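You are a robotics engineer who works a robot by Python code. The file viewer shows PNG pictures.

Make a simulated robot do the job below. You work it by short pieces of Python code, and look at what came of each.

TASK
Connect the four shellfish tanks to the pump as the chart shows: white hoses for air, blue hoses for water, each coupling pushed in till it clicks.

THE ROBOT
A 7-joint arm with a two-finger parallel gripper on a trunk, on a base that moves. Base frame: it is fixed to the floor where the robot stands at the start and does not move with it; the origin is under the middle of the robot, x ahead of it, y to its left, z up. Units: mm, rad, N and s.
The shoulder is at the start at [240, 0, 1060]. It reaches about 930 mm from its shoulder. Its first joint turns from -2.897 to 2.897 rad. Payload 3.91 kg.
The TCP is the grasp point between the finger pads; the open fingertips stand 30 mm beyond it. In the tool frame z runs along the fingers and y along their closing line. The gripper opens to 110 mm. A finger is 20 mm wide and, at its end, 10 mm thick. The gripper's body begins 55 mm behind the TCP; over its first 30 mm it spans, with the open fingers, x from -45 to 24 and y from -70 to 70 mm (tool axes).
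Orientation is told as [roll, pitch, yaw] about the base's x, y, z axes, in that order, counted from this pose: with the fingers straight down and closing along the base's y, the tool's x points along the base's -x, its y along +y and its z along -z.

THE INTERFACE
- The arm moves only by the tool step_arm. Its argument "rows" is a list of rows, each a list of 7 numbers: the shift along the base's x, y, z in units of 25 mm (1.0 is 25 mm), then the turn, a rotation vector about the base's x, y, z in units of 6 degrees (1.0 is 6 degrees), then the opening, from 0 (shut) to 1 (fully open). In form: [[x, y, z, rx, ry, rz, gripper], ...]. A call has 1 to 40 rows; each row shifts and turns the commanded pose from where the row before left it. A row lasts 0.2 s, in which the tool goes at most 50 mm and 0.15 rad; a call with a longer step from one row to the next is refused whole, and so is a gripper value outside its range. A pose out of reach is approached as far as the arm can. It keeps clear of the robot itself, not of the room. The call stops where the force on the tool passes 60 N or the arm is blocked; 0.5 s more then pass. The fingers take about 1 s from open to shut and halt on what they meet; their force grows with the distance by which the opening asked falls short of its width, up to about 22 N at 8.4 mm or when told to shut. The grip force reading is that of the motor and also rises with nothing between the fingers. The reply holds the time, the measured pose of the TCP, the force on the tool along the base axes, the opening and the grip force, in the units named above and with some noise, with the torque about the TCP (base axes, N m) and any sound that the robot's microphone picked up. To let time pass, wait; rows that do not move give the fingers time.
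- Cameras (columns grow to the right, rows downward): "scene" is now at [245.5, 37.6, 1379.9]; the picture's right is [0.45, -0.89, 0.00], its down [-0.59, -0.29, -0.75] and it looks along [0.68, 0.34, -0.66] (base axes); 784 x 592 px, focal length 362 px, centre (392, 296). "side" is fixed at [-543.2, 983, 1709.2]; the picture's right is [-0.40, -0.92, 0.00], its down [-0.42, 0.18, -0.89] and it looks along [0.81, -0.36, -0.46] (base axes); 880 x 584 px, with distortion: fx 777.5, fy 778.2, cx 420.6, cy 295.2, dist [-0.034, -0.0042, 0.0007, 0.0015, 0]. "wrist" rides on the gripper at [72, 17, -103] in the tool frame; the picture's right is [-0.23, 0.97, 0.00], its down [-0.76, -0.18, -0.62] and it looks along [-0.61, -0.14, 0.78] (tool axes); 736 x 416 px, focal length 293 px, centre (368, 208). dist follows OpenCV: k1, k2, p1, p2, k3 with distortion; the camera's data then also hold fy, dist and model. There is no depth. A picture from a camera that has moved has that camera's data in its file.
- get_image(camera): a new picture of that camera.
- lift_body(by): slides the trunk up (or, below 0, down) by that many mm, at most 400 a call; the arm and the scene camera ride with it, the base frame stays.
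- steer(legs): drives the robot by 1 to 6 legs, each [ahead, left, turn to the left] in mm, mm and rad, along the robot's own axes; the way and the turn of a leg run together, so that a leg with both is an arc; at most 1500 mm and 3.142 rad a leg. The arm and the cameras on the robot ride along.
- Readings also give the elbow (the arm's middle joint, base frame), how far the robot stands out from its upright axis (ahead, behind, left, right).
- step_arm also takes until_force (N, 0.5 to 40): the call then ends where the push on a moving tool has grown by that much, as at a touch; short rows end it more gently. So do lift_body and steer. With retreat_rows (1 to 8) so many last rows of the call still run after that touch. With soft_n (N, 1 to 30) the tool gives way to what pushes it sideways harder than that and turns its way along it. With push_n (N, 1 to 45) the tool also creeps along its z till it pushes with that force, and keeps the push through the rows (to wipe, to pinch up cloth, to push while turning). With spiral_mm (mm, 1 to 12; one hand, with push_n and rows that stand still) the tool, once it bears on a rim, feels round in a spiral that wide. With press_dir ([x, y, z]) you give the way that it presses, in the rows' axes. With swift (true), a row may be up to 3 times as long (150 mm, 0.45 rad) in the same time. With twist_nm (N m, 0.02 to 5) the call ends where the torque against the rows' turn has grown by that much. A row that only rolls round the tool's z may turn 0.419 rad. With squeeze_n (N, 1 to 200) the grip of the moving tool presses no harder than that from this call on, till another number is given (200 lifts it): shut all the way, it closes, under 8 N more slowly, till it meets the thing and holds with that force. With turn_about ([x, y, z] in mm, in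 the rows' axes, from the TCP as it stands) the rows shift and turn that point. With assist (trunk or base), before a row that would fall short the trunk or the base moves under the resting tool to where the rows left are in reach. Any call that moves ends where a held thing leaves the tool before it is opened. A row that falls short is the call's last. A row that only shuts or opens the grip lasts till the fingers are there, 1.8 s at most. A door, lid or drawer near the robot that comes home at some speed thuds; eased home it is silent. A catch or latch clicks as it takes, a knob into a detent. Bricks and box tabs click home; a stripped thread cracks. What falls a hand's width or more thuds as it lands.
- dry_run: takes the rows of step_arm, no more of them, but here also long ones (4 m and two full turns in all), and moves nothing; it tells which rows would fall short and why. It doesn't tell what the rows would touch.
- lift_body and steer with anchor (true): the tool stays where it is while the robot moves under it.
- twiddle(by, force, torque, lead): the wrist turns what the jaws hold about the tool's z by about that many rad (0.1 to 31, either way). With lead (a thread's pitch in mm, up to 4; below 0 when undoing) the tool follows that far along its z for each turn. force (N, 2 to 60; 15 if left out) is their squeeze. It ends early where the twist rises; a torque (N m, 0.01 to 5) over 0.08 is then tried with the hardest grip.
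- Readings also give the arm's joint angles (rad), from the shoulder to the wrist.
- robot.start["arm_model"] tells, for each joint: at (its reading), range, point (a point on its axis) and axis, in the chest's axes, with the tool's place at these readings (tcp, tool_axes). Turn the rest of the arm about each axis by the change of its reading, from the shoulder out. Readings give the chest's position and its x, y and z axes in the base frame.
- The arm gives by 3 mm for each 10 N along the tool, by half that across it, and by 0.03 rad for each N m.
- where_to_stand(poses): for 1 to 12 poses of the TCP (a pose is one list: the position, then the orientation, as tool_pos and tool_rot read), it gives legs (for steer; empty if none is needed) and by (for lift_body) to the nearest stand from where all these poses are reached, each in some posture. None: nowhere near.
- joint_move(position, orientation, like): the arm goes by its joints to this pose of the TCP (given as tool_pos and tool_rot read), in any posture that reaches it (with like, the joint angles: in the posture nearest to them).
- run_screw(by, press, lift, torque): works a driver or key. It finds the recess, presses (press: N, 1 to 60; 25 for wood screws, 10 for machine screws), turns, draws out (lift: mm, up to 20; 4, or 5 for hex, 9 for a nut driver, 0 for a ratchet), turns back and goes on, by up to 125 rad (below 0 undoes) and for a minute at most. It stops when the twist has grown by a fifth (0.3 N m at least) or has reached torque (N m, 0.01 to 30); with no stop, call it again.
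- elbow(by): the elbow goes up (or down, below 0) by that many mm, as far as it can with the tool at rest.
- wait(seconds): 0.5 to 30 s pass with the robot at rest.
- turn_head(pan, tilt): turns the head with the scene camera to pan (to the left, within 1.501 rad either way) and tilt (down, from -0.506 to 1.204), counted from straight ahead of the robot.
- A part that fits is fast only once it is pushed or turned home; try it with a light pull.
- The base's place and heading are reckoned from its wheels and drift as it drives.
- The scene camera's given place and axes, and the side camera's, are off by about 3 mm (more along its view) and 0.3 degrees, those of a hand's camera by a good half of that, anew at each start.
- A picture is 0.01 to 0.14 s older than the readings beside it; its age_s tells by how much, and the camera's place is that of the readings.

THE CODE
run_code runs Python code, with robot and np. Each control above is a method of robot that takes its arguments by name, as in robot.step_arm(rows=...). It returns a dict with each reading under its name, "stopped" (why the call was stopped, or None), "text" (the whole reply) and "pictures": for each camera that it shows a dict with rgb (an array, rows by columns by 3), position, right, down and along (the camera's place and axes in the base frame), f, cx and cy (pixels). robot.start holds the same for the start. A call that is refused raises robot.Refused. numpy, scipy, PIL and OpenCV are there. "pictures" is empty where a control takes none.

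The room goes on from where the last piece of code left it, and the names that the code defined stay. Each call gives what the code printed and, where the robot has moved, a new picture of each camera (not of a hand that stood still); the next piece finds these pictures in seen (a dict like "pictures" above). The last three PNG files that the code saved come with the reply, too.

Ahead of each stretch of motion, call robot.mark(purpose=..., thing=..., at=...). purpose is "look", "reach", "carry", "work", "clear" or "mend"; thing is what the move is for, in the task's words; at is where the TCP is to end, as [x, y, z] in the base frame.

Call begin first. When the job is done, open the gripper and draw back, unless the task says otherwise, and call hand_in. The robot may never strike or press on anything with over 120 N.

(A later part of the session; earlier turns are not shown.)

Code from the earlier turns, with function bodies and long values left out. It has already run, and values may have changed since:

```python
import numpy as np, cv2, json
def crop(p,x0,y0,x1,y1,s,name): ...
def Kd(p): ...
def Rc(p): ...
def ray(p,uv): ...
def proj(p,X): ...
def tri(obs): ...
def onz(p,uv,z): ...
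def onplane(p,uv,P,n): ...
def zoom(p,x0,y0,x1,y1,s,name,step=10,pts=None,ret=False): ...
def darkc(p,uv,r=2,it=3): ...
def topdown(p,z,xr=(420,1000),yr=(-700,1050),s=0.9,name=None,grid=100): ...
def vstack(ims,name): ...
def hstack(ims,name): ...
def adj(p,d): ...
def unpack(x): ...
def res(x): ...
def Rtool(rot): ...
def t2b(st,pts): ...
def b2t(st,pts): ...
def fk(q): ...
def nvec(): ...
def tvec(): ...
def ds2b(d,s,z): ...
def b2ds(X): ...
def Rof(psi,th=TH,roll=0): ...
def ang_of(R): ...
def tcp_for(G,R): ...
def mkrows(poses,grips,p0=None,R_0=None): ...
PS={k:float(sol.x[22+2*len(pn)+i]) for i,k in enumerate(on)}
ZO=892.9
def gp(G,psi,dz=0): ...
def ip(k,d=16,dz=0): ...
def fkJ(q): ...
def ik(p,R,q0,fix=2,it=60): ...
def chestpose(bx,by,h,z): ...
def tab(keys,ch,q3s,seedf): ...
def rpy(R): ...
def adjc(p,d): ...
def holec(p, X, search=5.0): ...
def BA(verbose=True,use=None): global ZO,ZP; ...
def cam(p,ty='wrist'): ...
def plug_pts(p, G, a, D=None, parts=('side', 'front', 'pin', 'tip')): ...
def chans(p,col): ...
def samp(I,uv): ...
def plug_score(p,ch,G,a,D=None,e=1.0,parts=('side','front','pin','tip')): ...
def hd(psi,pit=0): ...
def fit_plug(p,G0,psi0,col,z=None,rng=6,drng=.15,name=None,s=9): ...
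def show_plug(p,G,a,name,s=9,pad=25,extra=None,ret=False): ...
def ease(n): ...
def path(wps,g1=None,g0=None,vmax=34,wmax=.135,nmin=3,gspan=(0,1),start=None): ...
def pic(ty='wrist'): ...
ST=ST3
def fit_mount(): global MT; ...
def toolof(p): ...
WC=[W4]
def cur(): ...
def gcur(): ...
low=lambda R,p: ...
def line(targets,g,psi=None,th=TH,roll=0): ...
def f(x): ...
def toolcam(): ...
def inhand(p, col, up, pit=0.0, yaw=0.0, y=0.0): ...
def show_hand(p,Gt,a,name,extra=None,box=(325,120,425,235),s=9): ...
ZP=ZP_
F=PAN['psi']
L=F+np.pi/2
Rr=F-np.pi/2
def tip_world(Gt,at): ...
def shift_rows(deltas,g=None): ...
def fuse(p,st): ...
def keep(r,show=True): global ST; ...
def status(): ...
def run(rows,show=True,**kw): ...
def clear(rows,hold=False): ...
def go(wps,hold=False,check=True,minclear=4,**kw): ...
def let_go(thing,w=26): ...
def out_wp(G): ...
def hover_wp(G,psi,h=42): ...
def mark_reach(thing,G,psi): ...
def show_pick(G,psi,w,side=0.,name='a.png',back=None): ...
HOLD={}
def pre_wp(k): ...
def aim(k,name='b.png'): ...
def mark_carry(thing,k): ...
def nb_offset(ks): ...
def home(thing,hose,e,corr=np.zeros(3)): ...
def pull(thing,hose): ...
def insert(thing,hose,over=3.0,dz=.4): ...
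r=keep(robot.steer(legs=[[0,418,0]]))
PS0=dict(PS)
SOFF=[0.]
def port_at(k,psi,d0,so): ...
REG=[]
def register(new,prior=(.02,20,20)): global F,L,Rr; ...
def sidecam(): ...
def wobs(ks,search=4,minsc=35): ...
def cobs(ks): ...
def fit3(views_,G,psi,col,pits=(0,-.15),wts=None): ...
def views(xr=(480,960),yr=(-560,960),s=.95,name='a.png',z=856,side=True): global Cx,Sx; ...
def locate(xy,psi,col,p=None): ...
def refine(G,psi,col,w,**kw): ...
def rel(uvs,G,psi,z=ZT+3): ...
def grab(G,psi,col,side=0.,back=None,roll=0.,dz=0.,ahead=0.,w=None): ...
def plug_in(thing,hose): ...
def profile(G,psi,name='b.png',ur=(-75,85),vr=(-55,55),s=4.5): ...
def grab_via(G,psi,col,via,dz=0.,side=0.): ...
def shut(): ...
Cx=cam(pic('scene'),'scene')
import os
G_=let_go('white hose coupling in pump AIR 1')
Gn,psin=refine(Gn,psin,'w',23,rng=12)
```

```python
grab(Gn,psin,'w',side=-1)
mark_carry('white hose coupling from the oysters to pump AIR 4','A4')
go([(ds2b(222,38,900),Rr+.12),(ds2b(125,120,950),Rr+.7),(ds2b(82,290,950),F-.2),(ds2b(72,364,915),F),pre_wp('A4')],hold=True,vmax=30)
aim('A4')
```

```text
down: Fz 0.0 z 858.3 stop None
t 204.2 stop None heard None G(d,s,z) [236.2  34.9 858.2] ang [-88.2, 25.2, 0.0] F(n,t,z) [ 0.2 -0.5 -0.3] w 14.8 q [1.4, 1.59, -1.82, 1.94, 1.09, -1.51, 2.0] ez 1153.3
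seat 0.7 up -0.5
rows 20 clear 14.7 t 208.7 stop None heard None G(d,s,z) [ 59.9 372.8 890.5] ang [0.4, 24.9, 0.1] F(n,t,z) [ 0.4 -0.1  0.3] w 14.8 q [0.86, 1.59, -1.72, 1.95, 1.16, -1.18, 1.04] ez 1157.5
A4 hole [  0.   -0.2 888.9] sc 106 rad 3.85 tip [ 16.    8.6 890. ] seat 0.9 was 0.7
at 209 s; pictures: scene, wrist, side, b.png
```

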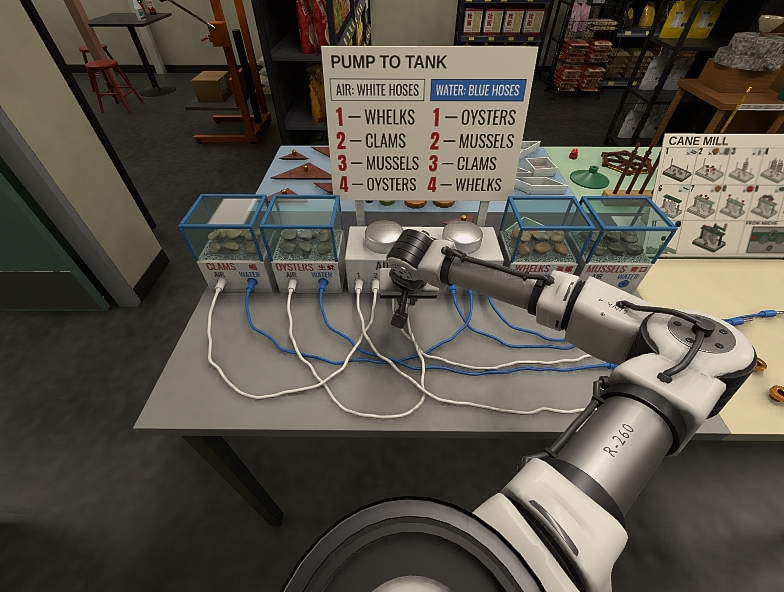

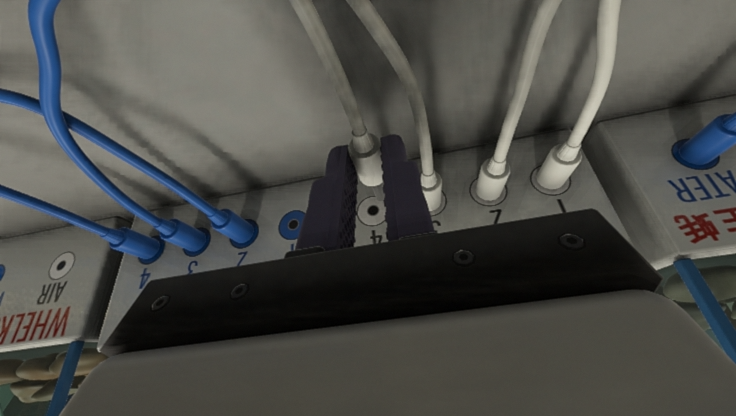

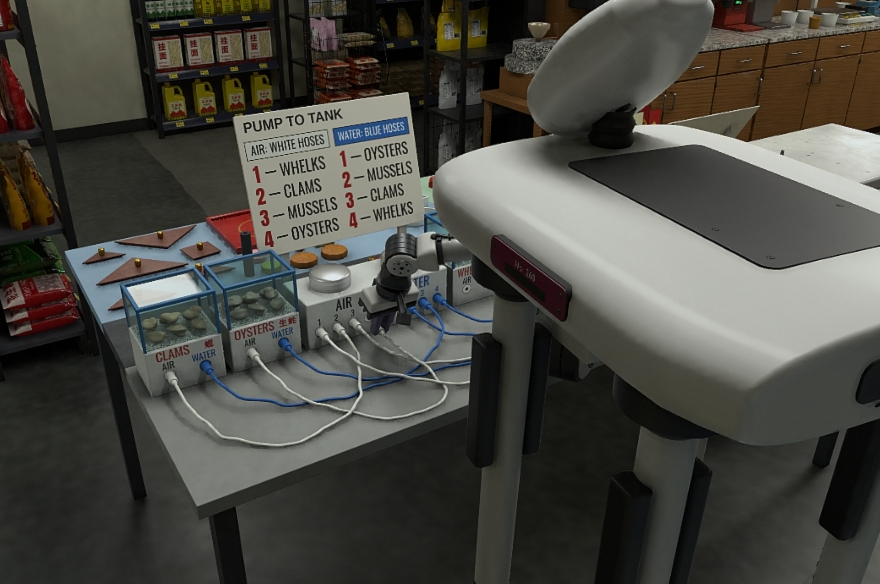

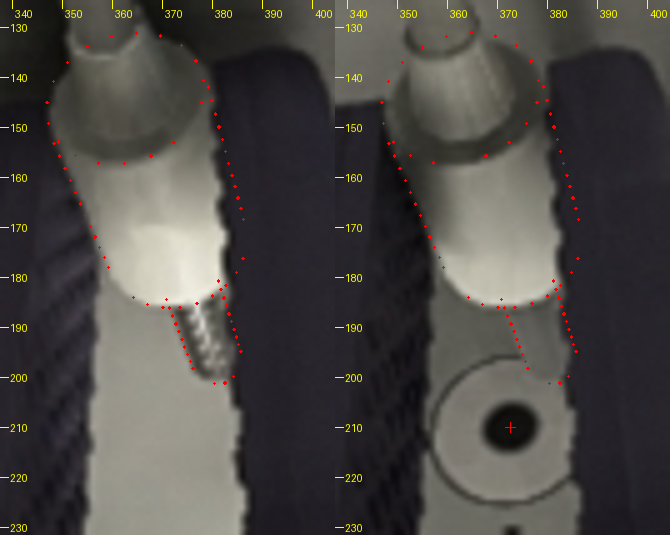

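```python
HOLD['up']=-0.8;aim('A4',name='c.png');os.remove('c.png')
plug_in('white hose coupling into pump AIR 4','Wb')
psin=Rr+.08;Gn=ds2b(199,-42,ZP)
G_=let_go('white hose coupling in pump AIR 4')
mark_reach('free coupling of the blue hose from the oysters',Gn,psin)
go([out_wp(G_),(ds2b(112,270,965),F-.3),(ds2b(178,70,945),Rr+.4),hover_wp(Gn,psin)],g1=22/110)
Gn,psin=refine(Gn,psin,'b',22,rng=12);profile(Gn,psin,'a.png',s=3.5)
```

```text
A4 hole [  0.   -0.2 888.9] sc 106 rad 3.85 tip [ 15.5   8.6 889.6] seat 1.4 was 0.7
t 210.7 stop None heard None G(d,s,z) [ 34.1 363.9 890.7] ang [0.5, 24.9, 0.0] F(n,t,z) [-2.5  1.2 -0.3] w 14.8 q [0.83, 1.58, -1.72, 1.85, 1.18, -1.16, 0.97] ez 1154.1
t 212.5 stop None heard snap G(d,s,z) [ 15.7 363.9 891.1] ang [0.4, 24.6, -0.0] F(n,t,z) [-8.8  0.7  1.4] w 14.6 q [0.78, 1.57, -1.71, 1.78, 1.2, -1.16, 0.93] ez 1153.4
t 213.4 stop None heard None G(d,s,z) [ 15.3 364.4 890.1] ang [0.4, 25.4, 0.1] F(n,t,z) [4.3 0.5 1.4] w 14.6 q [0.79, 1.58, -1.72, 1.79, 1.19, -1.14, 0.94] ez 1152.9
pull 4.3 moved -0.4 face gap 0.4
rows 21 clear 9.8 t 218.8 stop None heard None G(d,s,z) [198.9 -40.2 899.5] ang [-85.7, 25.0, 0.0] F(n,t,z) [ 0.4 -0.2 -0.7] w 22.8 q [1.36, 1.64, -1.74, 1.7, 1.18, -1.45, 1.73] ez 1173.6
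plug [199.8 -40.3 857.8] hd -85.5 sc 0.67
at 219 s; pictures: scene, wrist, side, a.png
```

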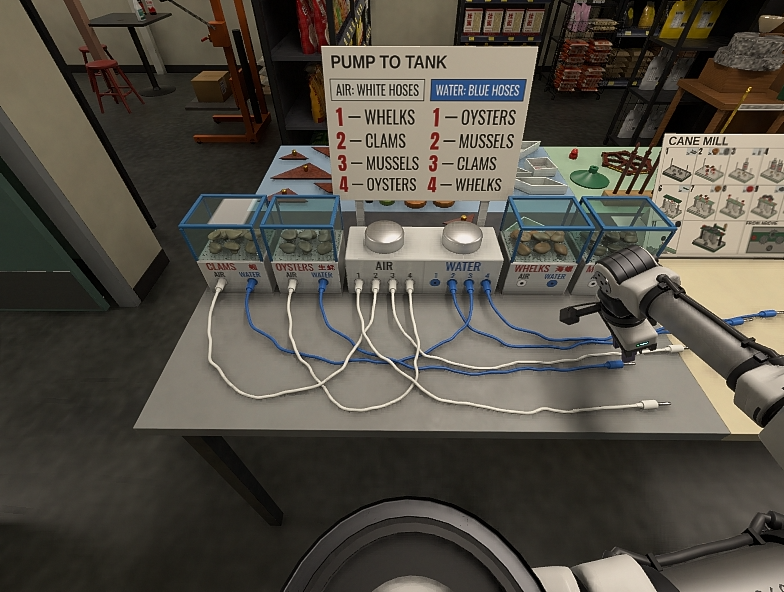

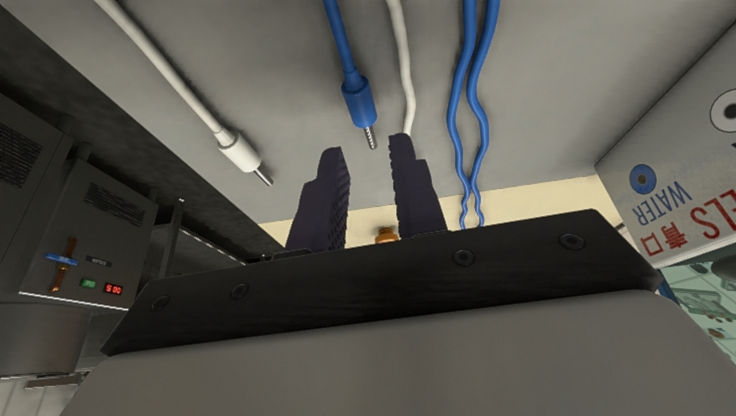

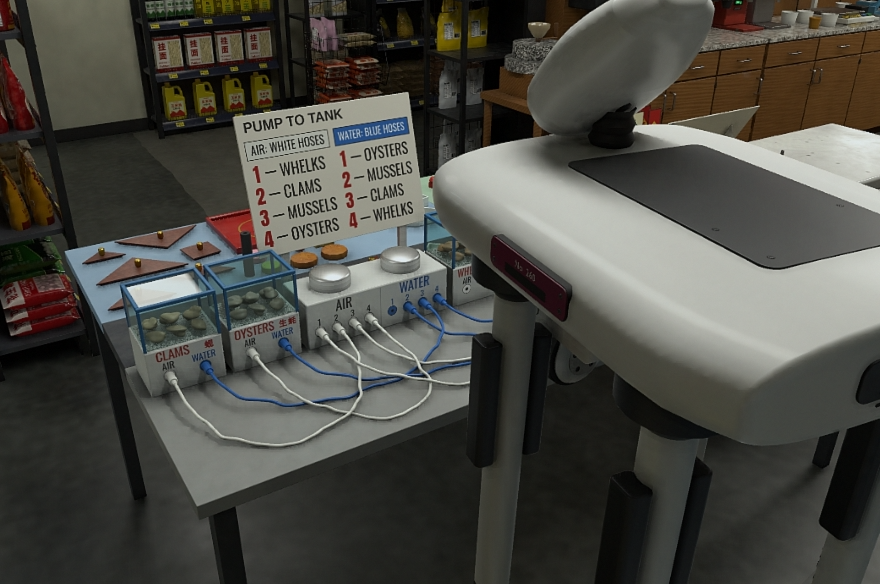

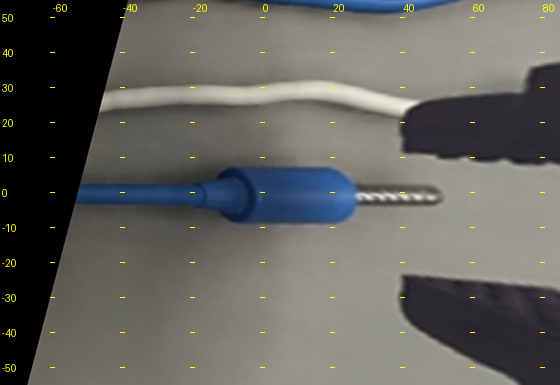

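```python
grab(Gn,psin,'b',side=-.5)
mark_carry('blue hose coupling from the oysters to pump WATER 1','W1')
go([(ds2b(190,-34,902),Rr+.15),(ds2b(115,55,965),Rr+.7),(ds2b(80,235,972),F-.2),(ds2b(70,308,920),F),pre_wp('W1')],hold=True,vmax=30)
aim('W1')
```

```text
down: Fz 0.2 z 858.0 stop None
t 221.5 stop None heard None G(d,s,z) [202.  -37.8 857.9] ang [-85.6, 25.0, 0.0] F(n,t,z) [-0.1  0.7 -0.7] w 14.5 q [1.36, 1.58, -1.8, 1.68, 1.11, -1.4, 1.76] ez 1151.9
seat 2.5 up -0.1
rows 20 clear 16.5 t 226.1 stop None heard None G(d,s,z) [ 62.  314.4 889.9] ang [0.1, 24.9, -0.2] F(n,t,z) [-0.5  0.7  0.1] w 14.5 q [0.97, 1.58, -1.73, 1.93, 1.18, -1.13, 0.91] ez 1155.4
W1 hole [ -0.   -0.3 888.9] sc 60 rad 3.5 tip [ 15.7   8.9 889.7] seat 3.3 was 2.5
at 227 s; pictures: scene, wrist, side, b.png
```

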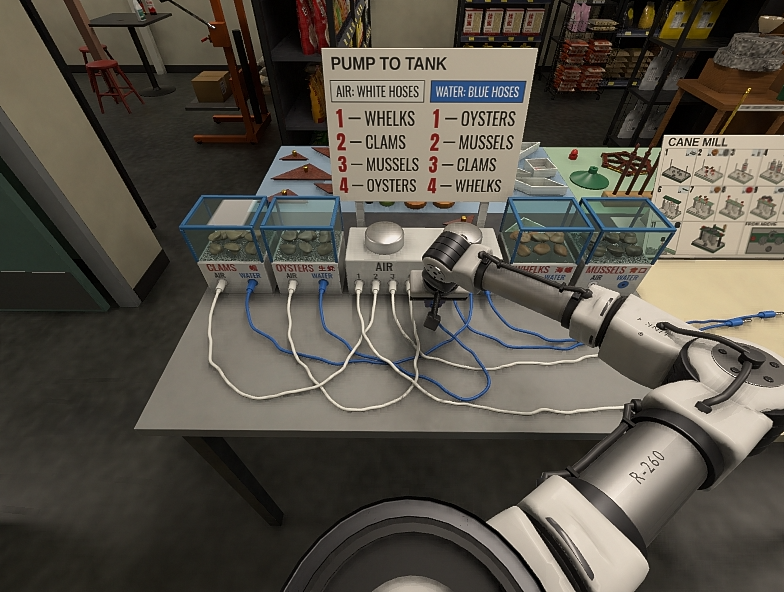

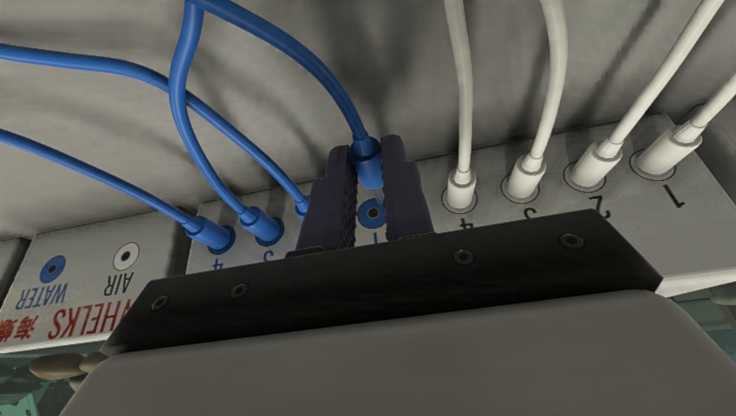

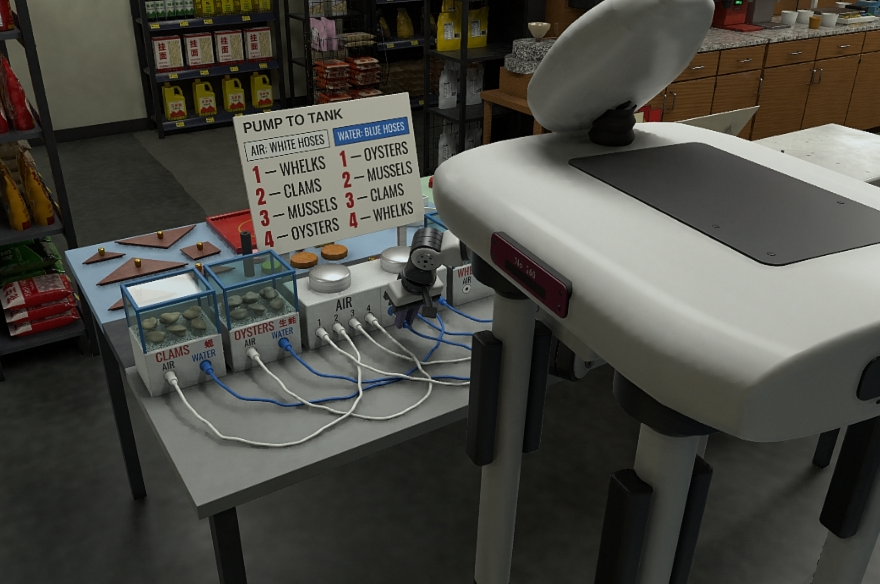

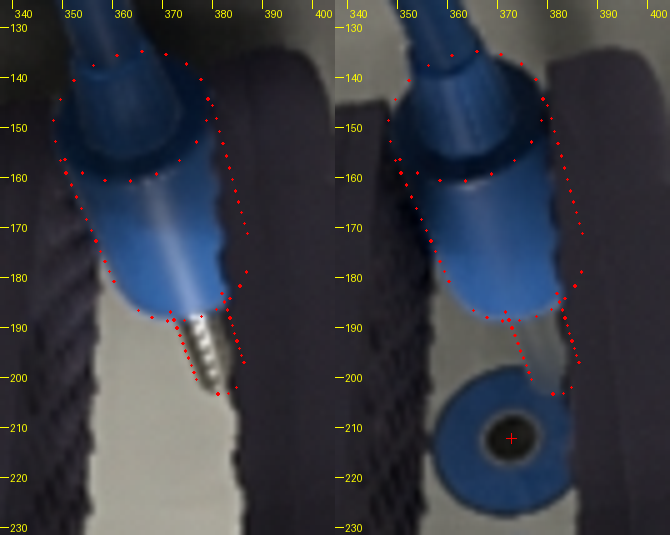

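```python
plug_in('blue hose coupling into pump WATER 1','B4')
Cx=cam(pic('scene'),'scene')
psin=Rr+.06;Gn=onz(Cx,(648,405),ZP);print(b2ds(Gn))
G_=let_go('blue hose coupling in pump WATER 1')
mark_reach('free coupling of the white hose from pump AIR 1',Gn,psin)
go([out_wp(G_),(ds2b(120,220,970),F-.3),(ds2b(245,30,945),Rr+.4),hover_wp(Gn,psin)],g1=30/110)
Gn,psin=refine(Gn,psin,'w',30,rng=15)
```

```text
t 228.5 stop None heard None G(d,s,z) [ 36.3 305.8 889.5] ang [0.3, 24.8, -0.1] F(n,t,z) [-1.8  2.1  0.2] w 14.5 q [0.94, 1.57, -1.71, 1.83, 1.22, -1.12, 0.83] ez 1150.9
t 230.3 stop None heard snap G(d,s,z) [ 15.8 305.  889.9] ang [0.2, 24.5, -0.1] F(n,t,z) [-8.3 -0.2  2.1] w 14.5 q [0.89, 1.56, -1.72, 1.75, 1.22, -1.12, 0.8] ez 1152.1
t 231.1 stop None heard None G(d,s,z) [ 16.3 304.8 889.9] ang [0.2, 25.0, -0.1] F(n,t,z) [ 3.   1.6 -0.1] w 14.5 q [0.89, 1.56, -1.72, 1.76, 1.21, -1.11, 0.81] ez 1149.2
pull 3.0 moved 0.5 face gap -0.5
[281.5 -70.6 857.8]
rows 20 clear 10.7 t 236.7 stop None heard None G(d,s,z) [281.8 -68.6 901.4] ang [-86.4, 24.9, 0.2] F(n,t,z) [-0.5 -0.   0.4] w 29.7 q [1.59, 1.64, -1.74, 1.85, 1.15, -1.42, 1.68] ez 1177.2
plug [287.2 -66.  857.8] hd -85.7 sc 0.49
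at 237 s; pictures: scene, wrist, side, a.png
```

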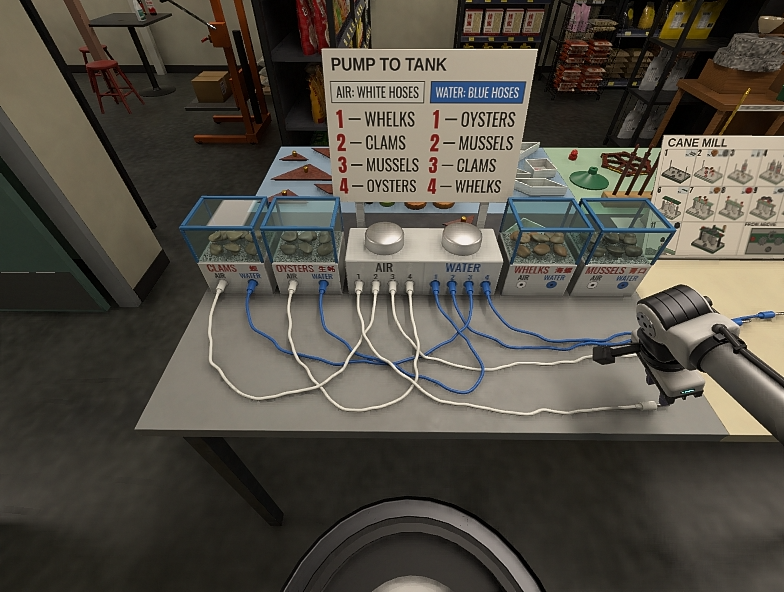

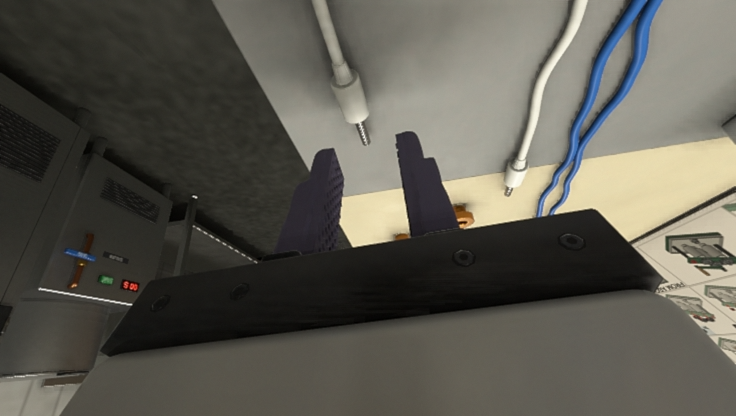

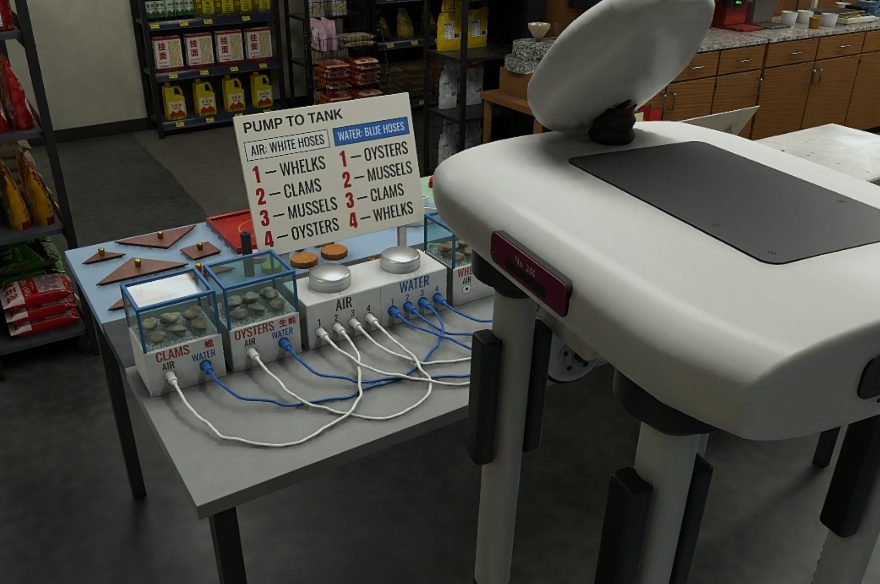

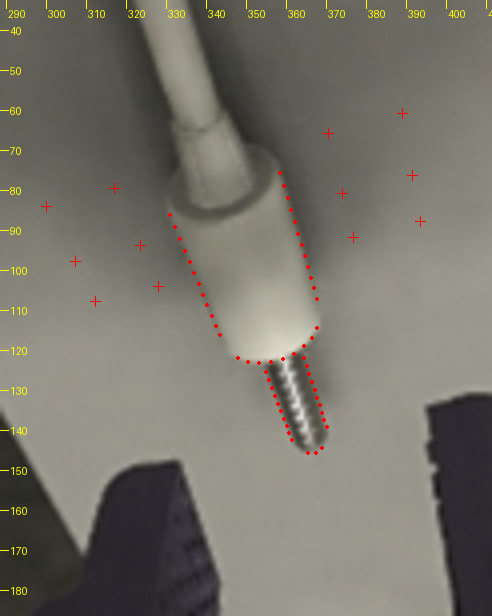

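```python
grab(Gn,psin,'w')
mark_carry('white hose coupling from pump AIR 1 to the whelks AIR port','KA')
go([(ds2b(272,-62,900),Rr+.15),(ds2b(165,5,945),Rr+.8),(ds2b(90,92,920),F-.15),pre_wp('KA')],hold=True,vmax=30)
register(wobs(['KW','MA']))
aim('KA')
```

```text
down: Fz -0.6 z 857.0 stop None
t 239.0 stop None heard None G(d,s,z) [287.6 -63.2 857.2] ang [-85.9, 24.9, -0.3] F(n,t,z) [0.1 0.4 0.8] w 14.8 q [1.59, 1.59, -1.82, 1.85, 1.07, -1.38, 1.71] ez 1156.8
seat 3.3 up 0.7
rows 18 clear 17.3 t 243.0 stop None heard None G(d,s,z) [ 61.5 113.6 887.3] ang [0.0, 25.2, 0.3] F(n,t,z) [-0.8 -0.5  0.5] w 14.8 q [1.23, 1.53, -1.69, 1.66, 1.38, -1.03, 0.33] ez 1139.4
KW [  0.   -0.9 888.2] 64 3.54 | MA [  0.   -1.4 888.2] 121 3.88 | 
reg [0.1379, 916.2962, 2.7469] change [-0.0009, -0.6673, 0.7188] rms 0.35
KA hole [  0.   -0.7 888.5] sc 112 rad 3.87 tip [ 14.9   8.6 888.2] seat 3.0 was 3.3
at 243 s; pictures: scene, wrist, side, b.png
```

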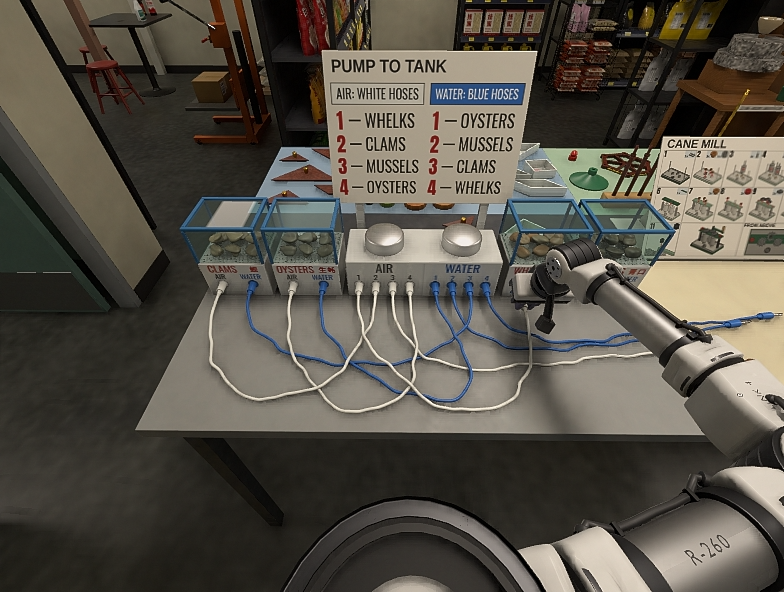

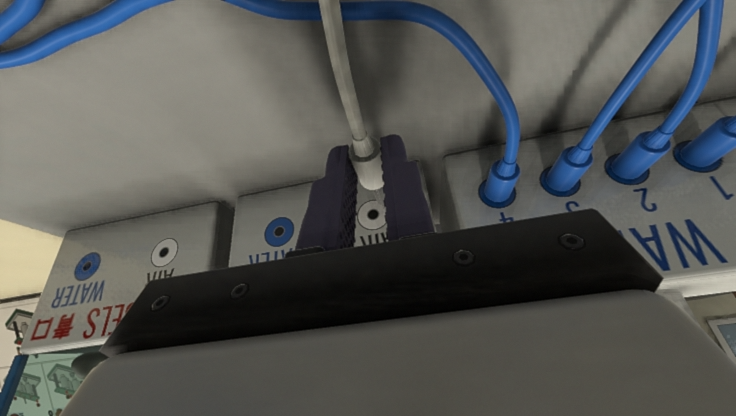

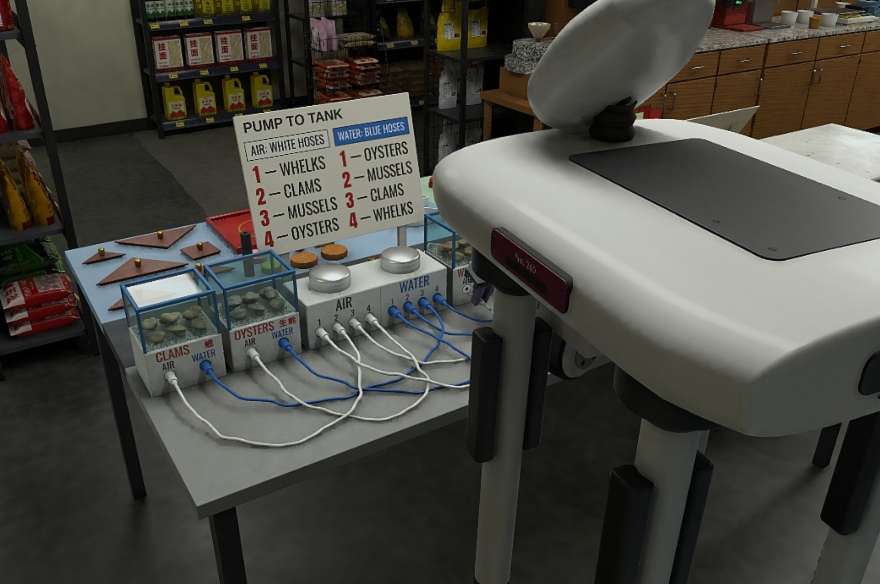

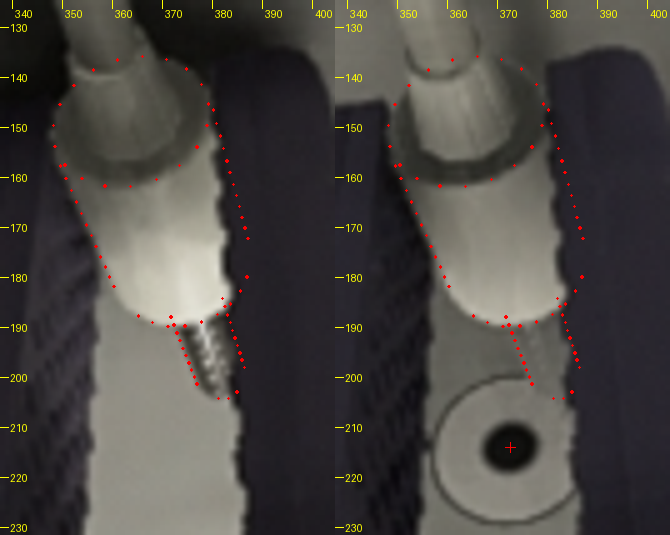

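```python
plug_in('white hose coupling into the whelks AIR port','Wd')
G_=let_go('white hose coupling in the whelks AIR port')
mark_reach('free coupling of the blue hose from pump WATER 4',ds2b(57,-446,ZP),Rr+.2)
go([out_wp(G_),(ds2b(80,75,965),F-.6),(ds2b(88,45,975),Rr+.2)],g1=26/110)
r=keep(robot.steer(legs=[[38,-454,0]]));print(r['robot x, y, heading'],r['stopped'])
WC[0]=fuse(pic(),ST);status()
REG.clear();Cx=cam(pic('scene'),'scene')
for k in('KA','KW','MA','MW'):print(k,proj(Cx,ds2b(0,PS[k],ZO)))
```

```text
t 245.0 stop None heard None G(d,s,z) [ 35.9 105.5 888.2] ang [0.2, 25.1, 0.5] F(n,t,z) [-1.1  2.1 -1. ] w 14.8 q [1.16, 1.53, -1.68, 1.55, 1.42, -1.03, 0.27] ez 1138.9
t 246.9 stop None heard None G(d,s,z) [ 17.9 105.3 888.9] ang [0.2, 24.7, 0.5] F(n,t,z) [-9.3  2.4 -0.3] w 14.8 q [1.1, 1.52, -1.67, 1.46, 1.44, -1.05, 0.24] ez 1138.0
Traceback (most recent call last):
  File "code65", line 2, in <module>
    plug_in('white hose coupling into the whelks AIR port','Wd')
    ~~~~~~~^^^^^^^^^^^^^^^^^^^^^^^^^^^^^^^^^^^^^^^^^^^^^^^^^^^^^
  File "code51", line 4, in plug_in
    return insert(thing,hose,dz=.15+.35*np.clip(e[2],-2.5,2.5))
  File "code33", line 13, in insert
    return home(thing,hose,19+over)
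  File "code31", line 6, in home
    assert r.get('heard') and 'snap' in str(r.get('heard')),'no click'
           ^^^^^^^^^^^^^^^^^^^^^^^^^^^^^^^^^^^^^^^^^^^^^^^^
AssertionError: no click
at 247 s; pictures: scene, wrist, side
```

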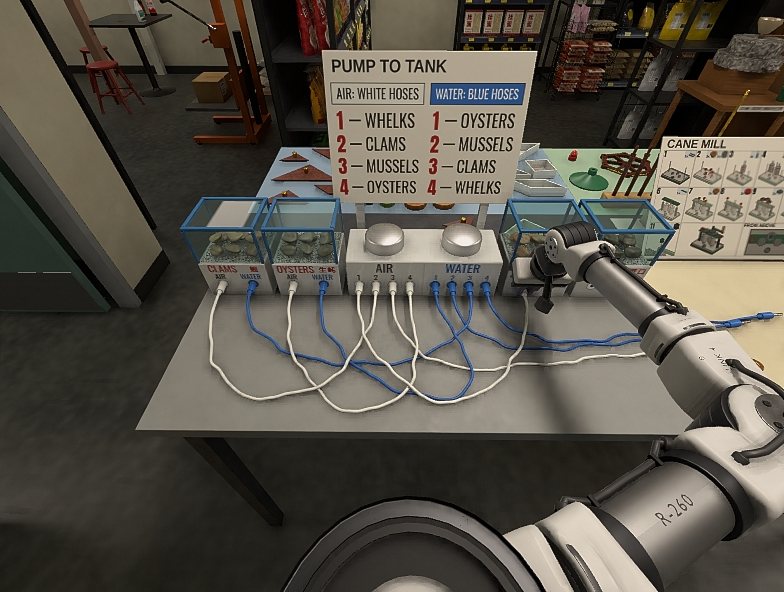

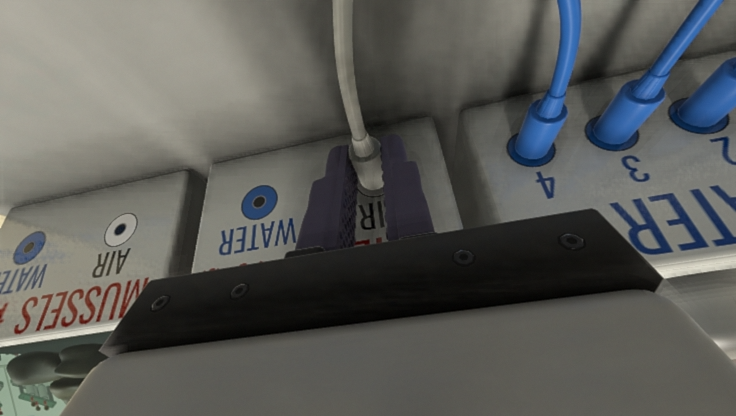

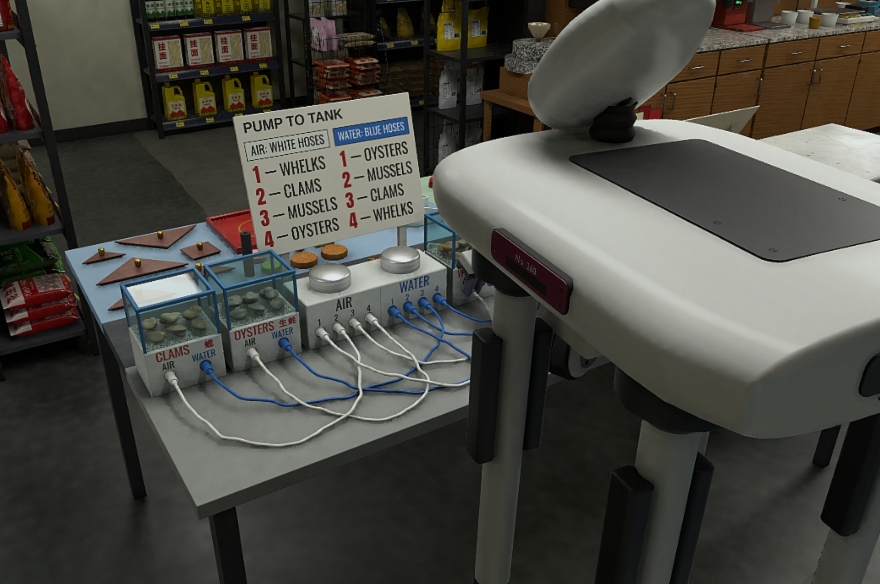

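```python
n=nvec()
r=run(shift_rows([n*1+tvec()*.5,n*2+tvec()*.6]),until_force=10)
if r.get('heard'): pull('white hose coupling into the whelks AIR port','Wd')
```

```text
t 247.7 stop None heard snap G(d,s,z) [ 15.5 105.5 889.1] ang [0.1, 24.7, 0.3] F(n,t,z) [-9.6  2.4 -0.7] w 14.8 q [1.1, 1.52, -1.67, 1.46, 1.44, -1.05, 0.24] ez 1137.5
t 248.6 stop None heard None G(d,s,z) [ 15.6 105.7 888.6] ang [-0.1, 25.4, 0.3] F(n,t,z) [ 4.8 -0.5 -1.9] w 14.8 q [1.11, 1.52, -1.67, 1.47, 1.42, -1.04, 0.26] ez 1136.6
pull 4.8 moved 0.1 face gap -0.9
at 249 s; pictures: scene, wrist, side
```

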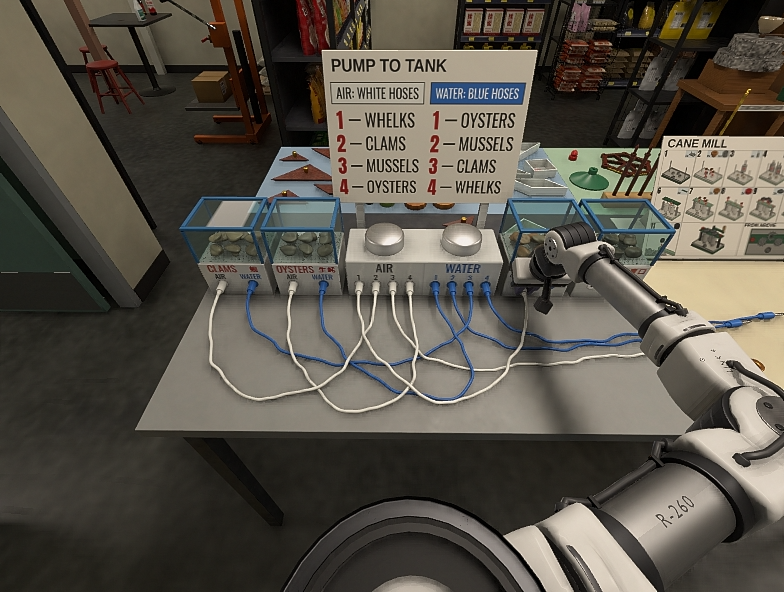

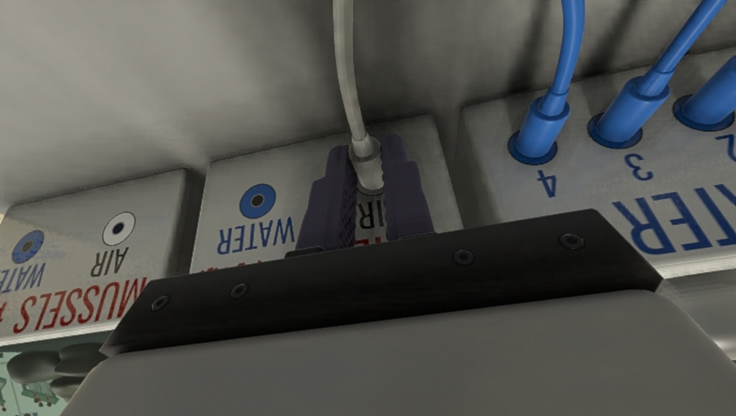

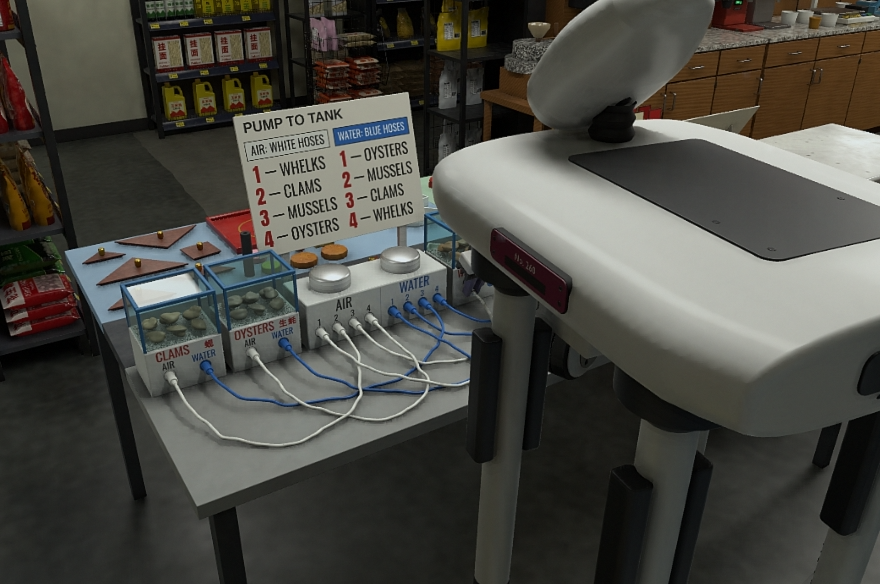

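```python
G_=let_go('white hose coupling in the whelks AIR port')
mark_reach('free coupling of the blue hose from pump WATER 4',ds2b(57,-446,ZP),Rr+.2)
go([out_wp(G_),(ds2b(80,75,965),F-.6),(ds2b(88,45,975),Rr+.2)],g1=26/110)
r=keep(robot.steer(legs=[[38,-454,0]]));print(r['robot x, y, heading'],r['stopped'])
WC[0]=fuse(pic(),ST);status()
REG.clear();Cx=cam(pic('scene'),'scene')
o2=cobs(['KW','MA','MW'])
zoom(Cx,60,250,420,345,3.5,'a.png',step=20,pts=[o[2] for o in o2])
```

```text
rows 19 clear 9.3 t 253.9 stop None heard None G(d,s,z) [ 89.6  45.6 973.1] ang [-78.6, 24.7, -0.1] F(n,t,z) [-0.5  0.2  0.2] w 25.7 q [1.07, 1.74, -1.68, 1.54, 1.31, -1.52, 1.7] ez 1214.5
[38.9, -24.2, -0.017] None
t 258.0 stop None heard None G(d,s,z) [ 121.1 -413.4  973.4] ang [-78.8, 24.6, -0.1] F(n,t,z) [ 1.2 -0.1  0.5] w 25.7 q [1.07, 1.74, -1.68, 1.54, 1.31, -1.52, 1.7] ez 1215.7
KW [  0.   -8.  890.7] 34 | MA [  0.   -8.  890.6] 119 | MW [  0.   -7.6 890.3] 29 |
at 258 s; pictures: scene, wrist, side, a.png
```

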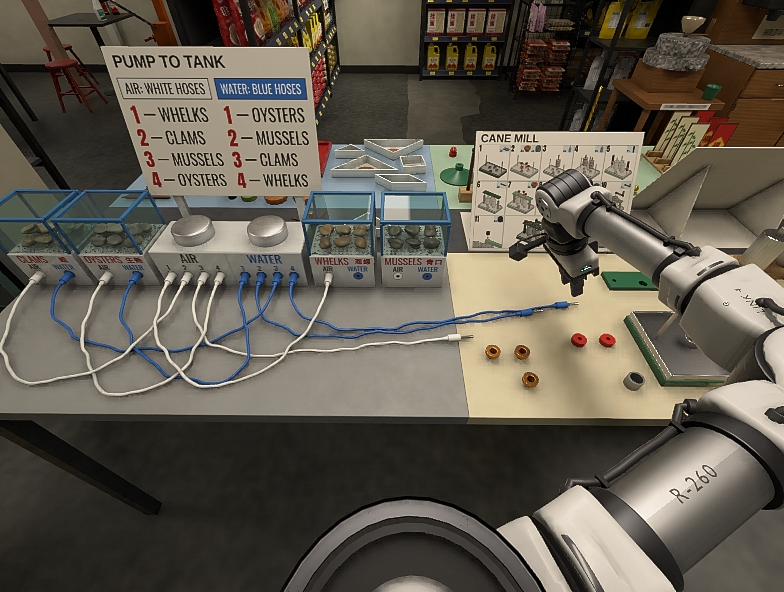

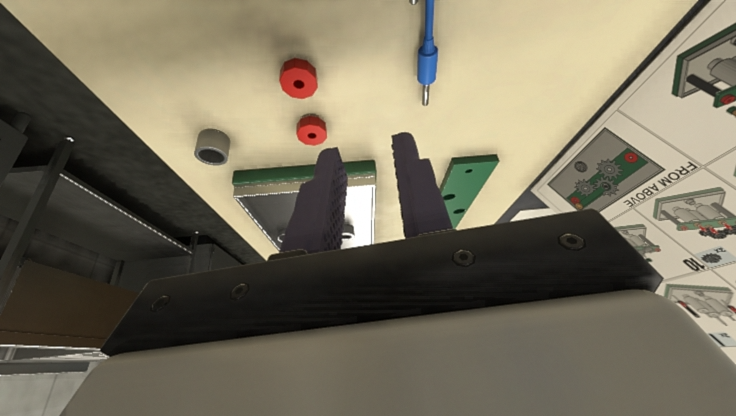

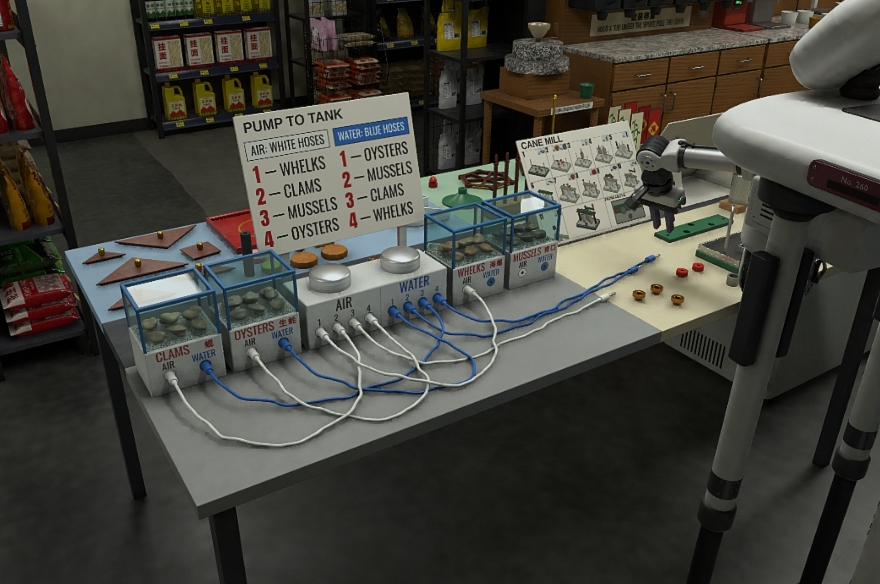

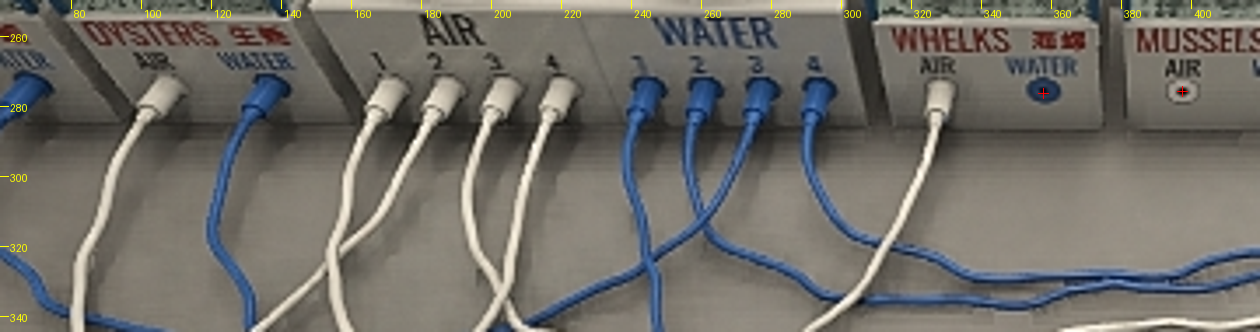

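```python
SOFF[0]-=8
for k in PS0:PS[k]=PS0[k]+SOFF[0]
register(cobs(['KW','MA','MW']),prior=(.004,6,6))
p=cam(WC[0]);Gn=onz(p,(427,67),ZP);Gn,psin,sc=fit_plug(p,Gn,Rr+.2,'b',drng=.15);print(b2ds(Gn),np.degrees(psin-F),sc)
mark_reach('free coupling of the blue hose from pump WATER 4',Gn,psin)
go([hover_wp(Gn,psin)],vmax=22)
Gn,psin=refine(Gn,psin,'b',26)
```

```text
KW [  0.   -0.  890.7] 35 | MA [  0.    0.  890.6] 118 | MW [  0.    0.4 890.3] 29 | 
reg [0.1384, 916.507, -5.6998] change [0.0005, 0.2108, -0.4467] rms 0.27
[  63.7 -448.4  857.8] -82.7299432365206 0.7560167384699658
rows 5 clear 1000000000.0 t 259.3 stop None heard None G(d,s,z) [  64.  -445.7  900.2] ang [-82.5, 24.8, 0.0] F(n,t,z) [-0.  -0.1 -0.2] w 25.7 q [0.88, 1.61, -1.77, 1.18, 1.25, -1.42, 1.64] ez 1167.7
plug [  62.9 -447.8  857.8] hd -83.0 sc 0.68
at 259 s; pictures: scene, wrist, side, a.png
```

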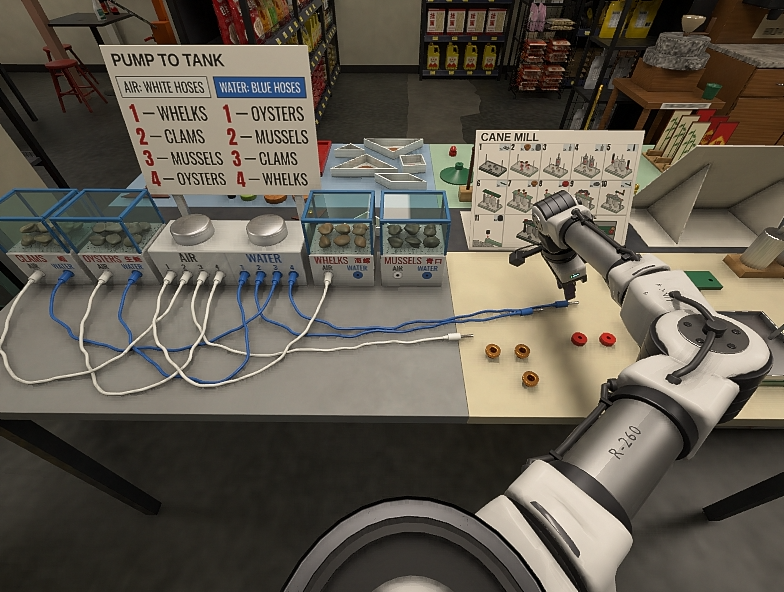

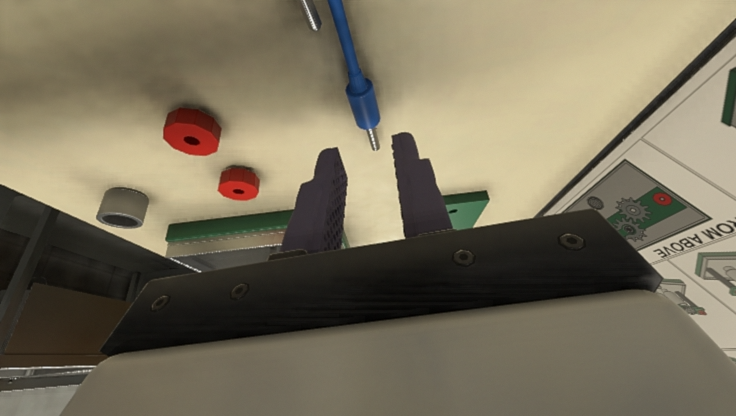

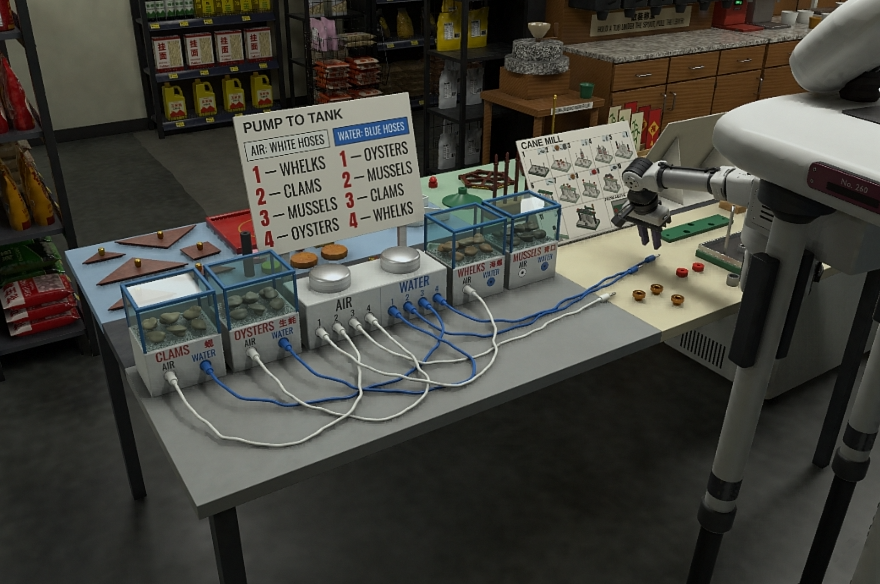

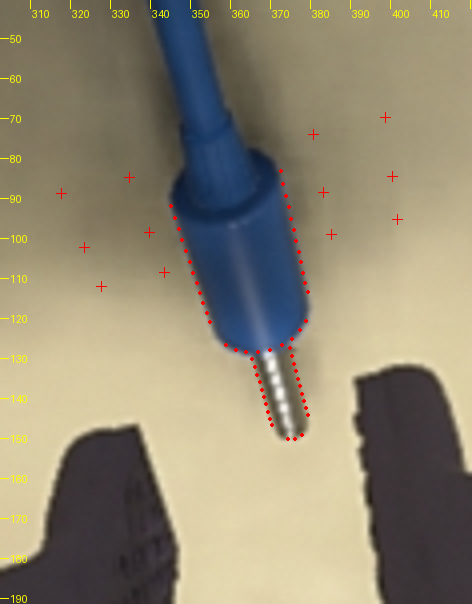

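```python
grab(Gn,psin,'b')
mark_carry('blue hose coupling from pump WATER 4 to the whelks WATER port','KW')
go([(ds2b(65,-436,900),psin),(ds2b(72,-395,975),psin+.1),(ds2b(82,-305,1055),psin+.35),(ds2b(92,-140,1090),F-.55),(ds2b(86,5,1015),F-.1),(ds2b(72,33,930),F),pre_wp('KW')],hold=True,vmax=32)
register(wobs(['MA','MW']),prior=(.004,6,6))
aim('KW')
```

```text
down: Fz 1.0 z 858.2 stop None
t 261.6 stop None heard None G(d,s,z) [  62.6 -446.4  857.9] ang [-83.1, 25.3, 0.0] F(n,t,z) [-0.8 -0.3  0.6] w 14.7 q [0.86, 1.55, -1.79, 1.14, 1.19, -1.38, 1.66] ez 1141.1
seat 1.3 up -0.2
rows 25 clear 15.3 t 267.1 stop None heard None G(d,s,z) [ 61.   35.1 890.9] ang [-0.1, 25.2, -0.1] F(n,t,z) [ 0.9 -0.3  0. ] w 14.7 q [0.53, 1.58, -1.74, 1.8, 1.12, -1.23, 1.23] ez 1161.3
MA [ -0.   -1.1 889.7] 115 3.88 | MW [ -0.   -1.2 889.4] 47 3.86 | 
reg [0.1381, 916.4985, -6.4259] change [-0.0003, -0.0085, -0.7261] rms 0.26
KW hole [  0.    0.1 889.9] sc 56 rad 3.46 tip [ 16.4   8.8 890.8] seat 1.6 was 1.3
at 268 s; pictures: scene, wrist, side, b.png
```

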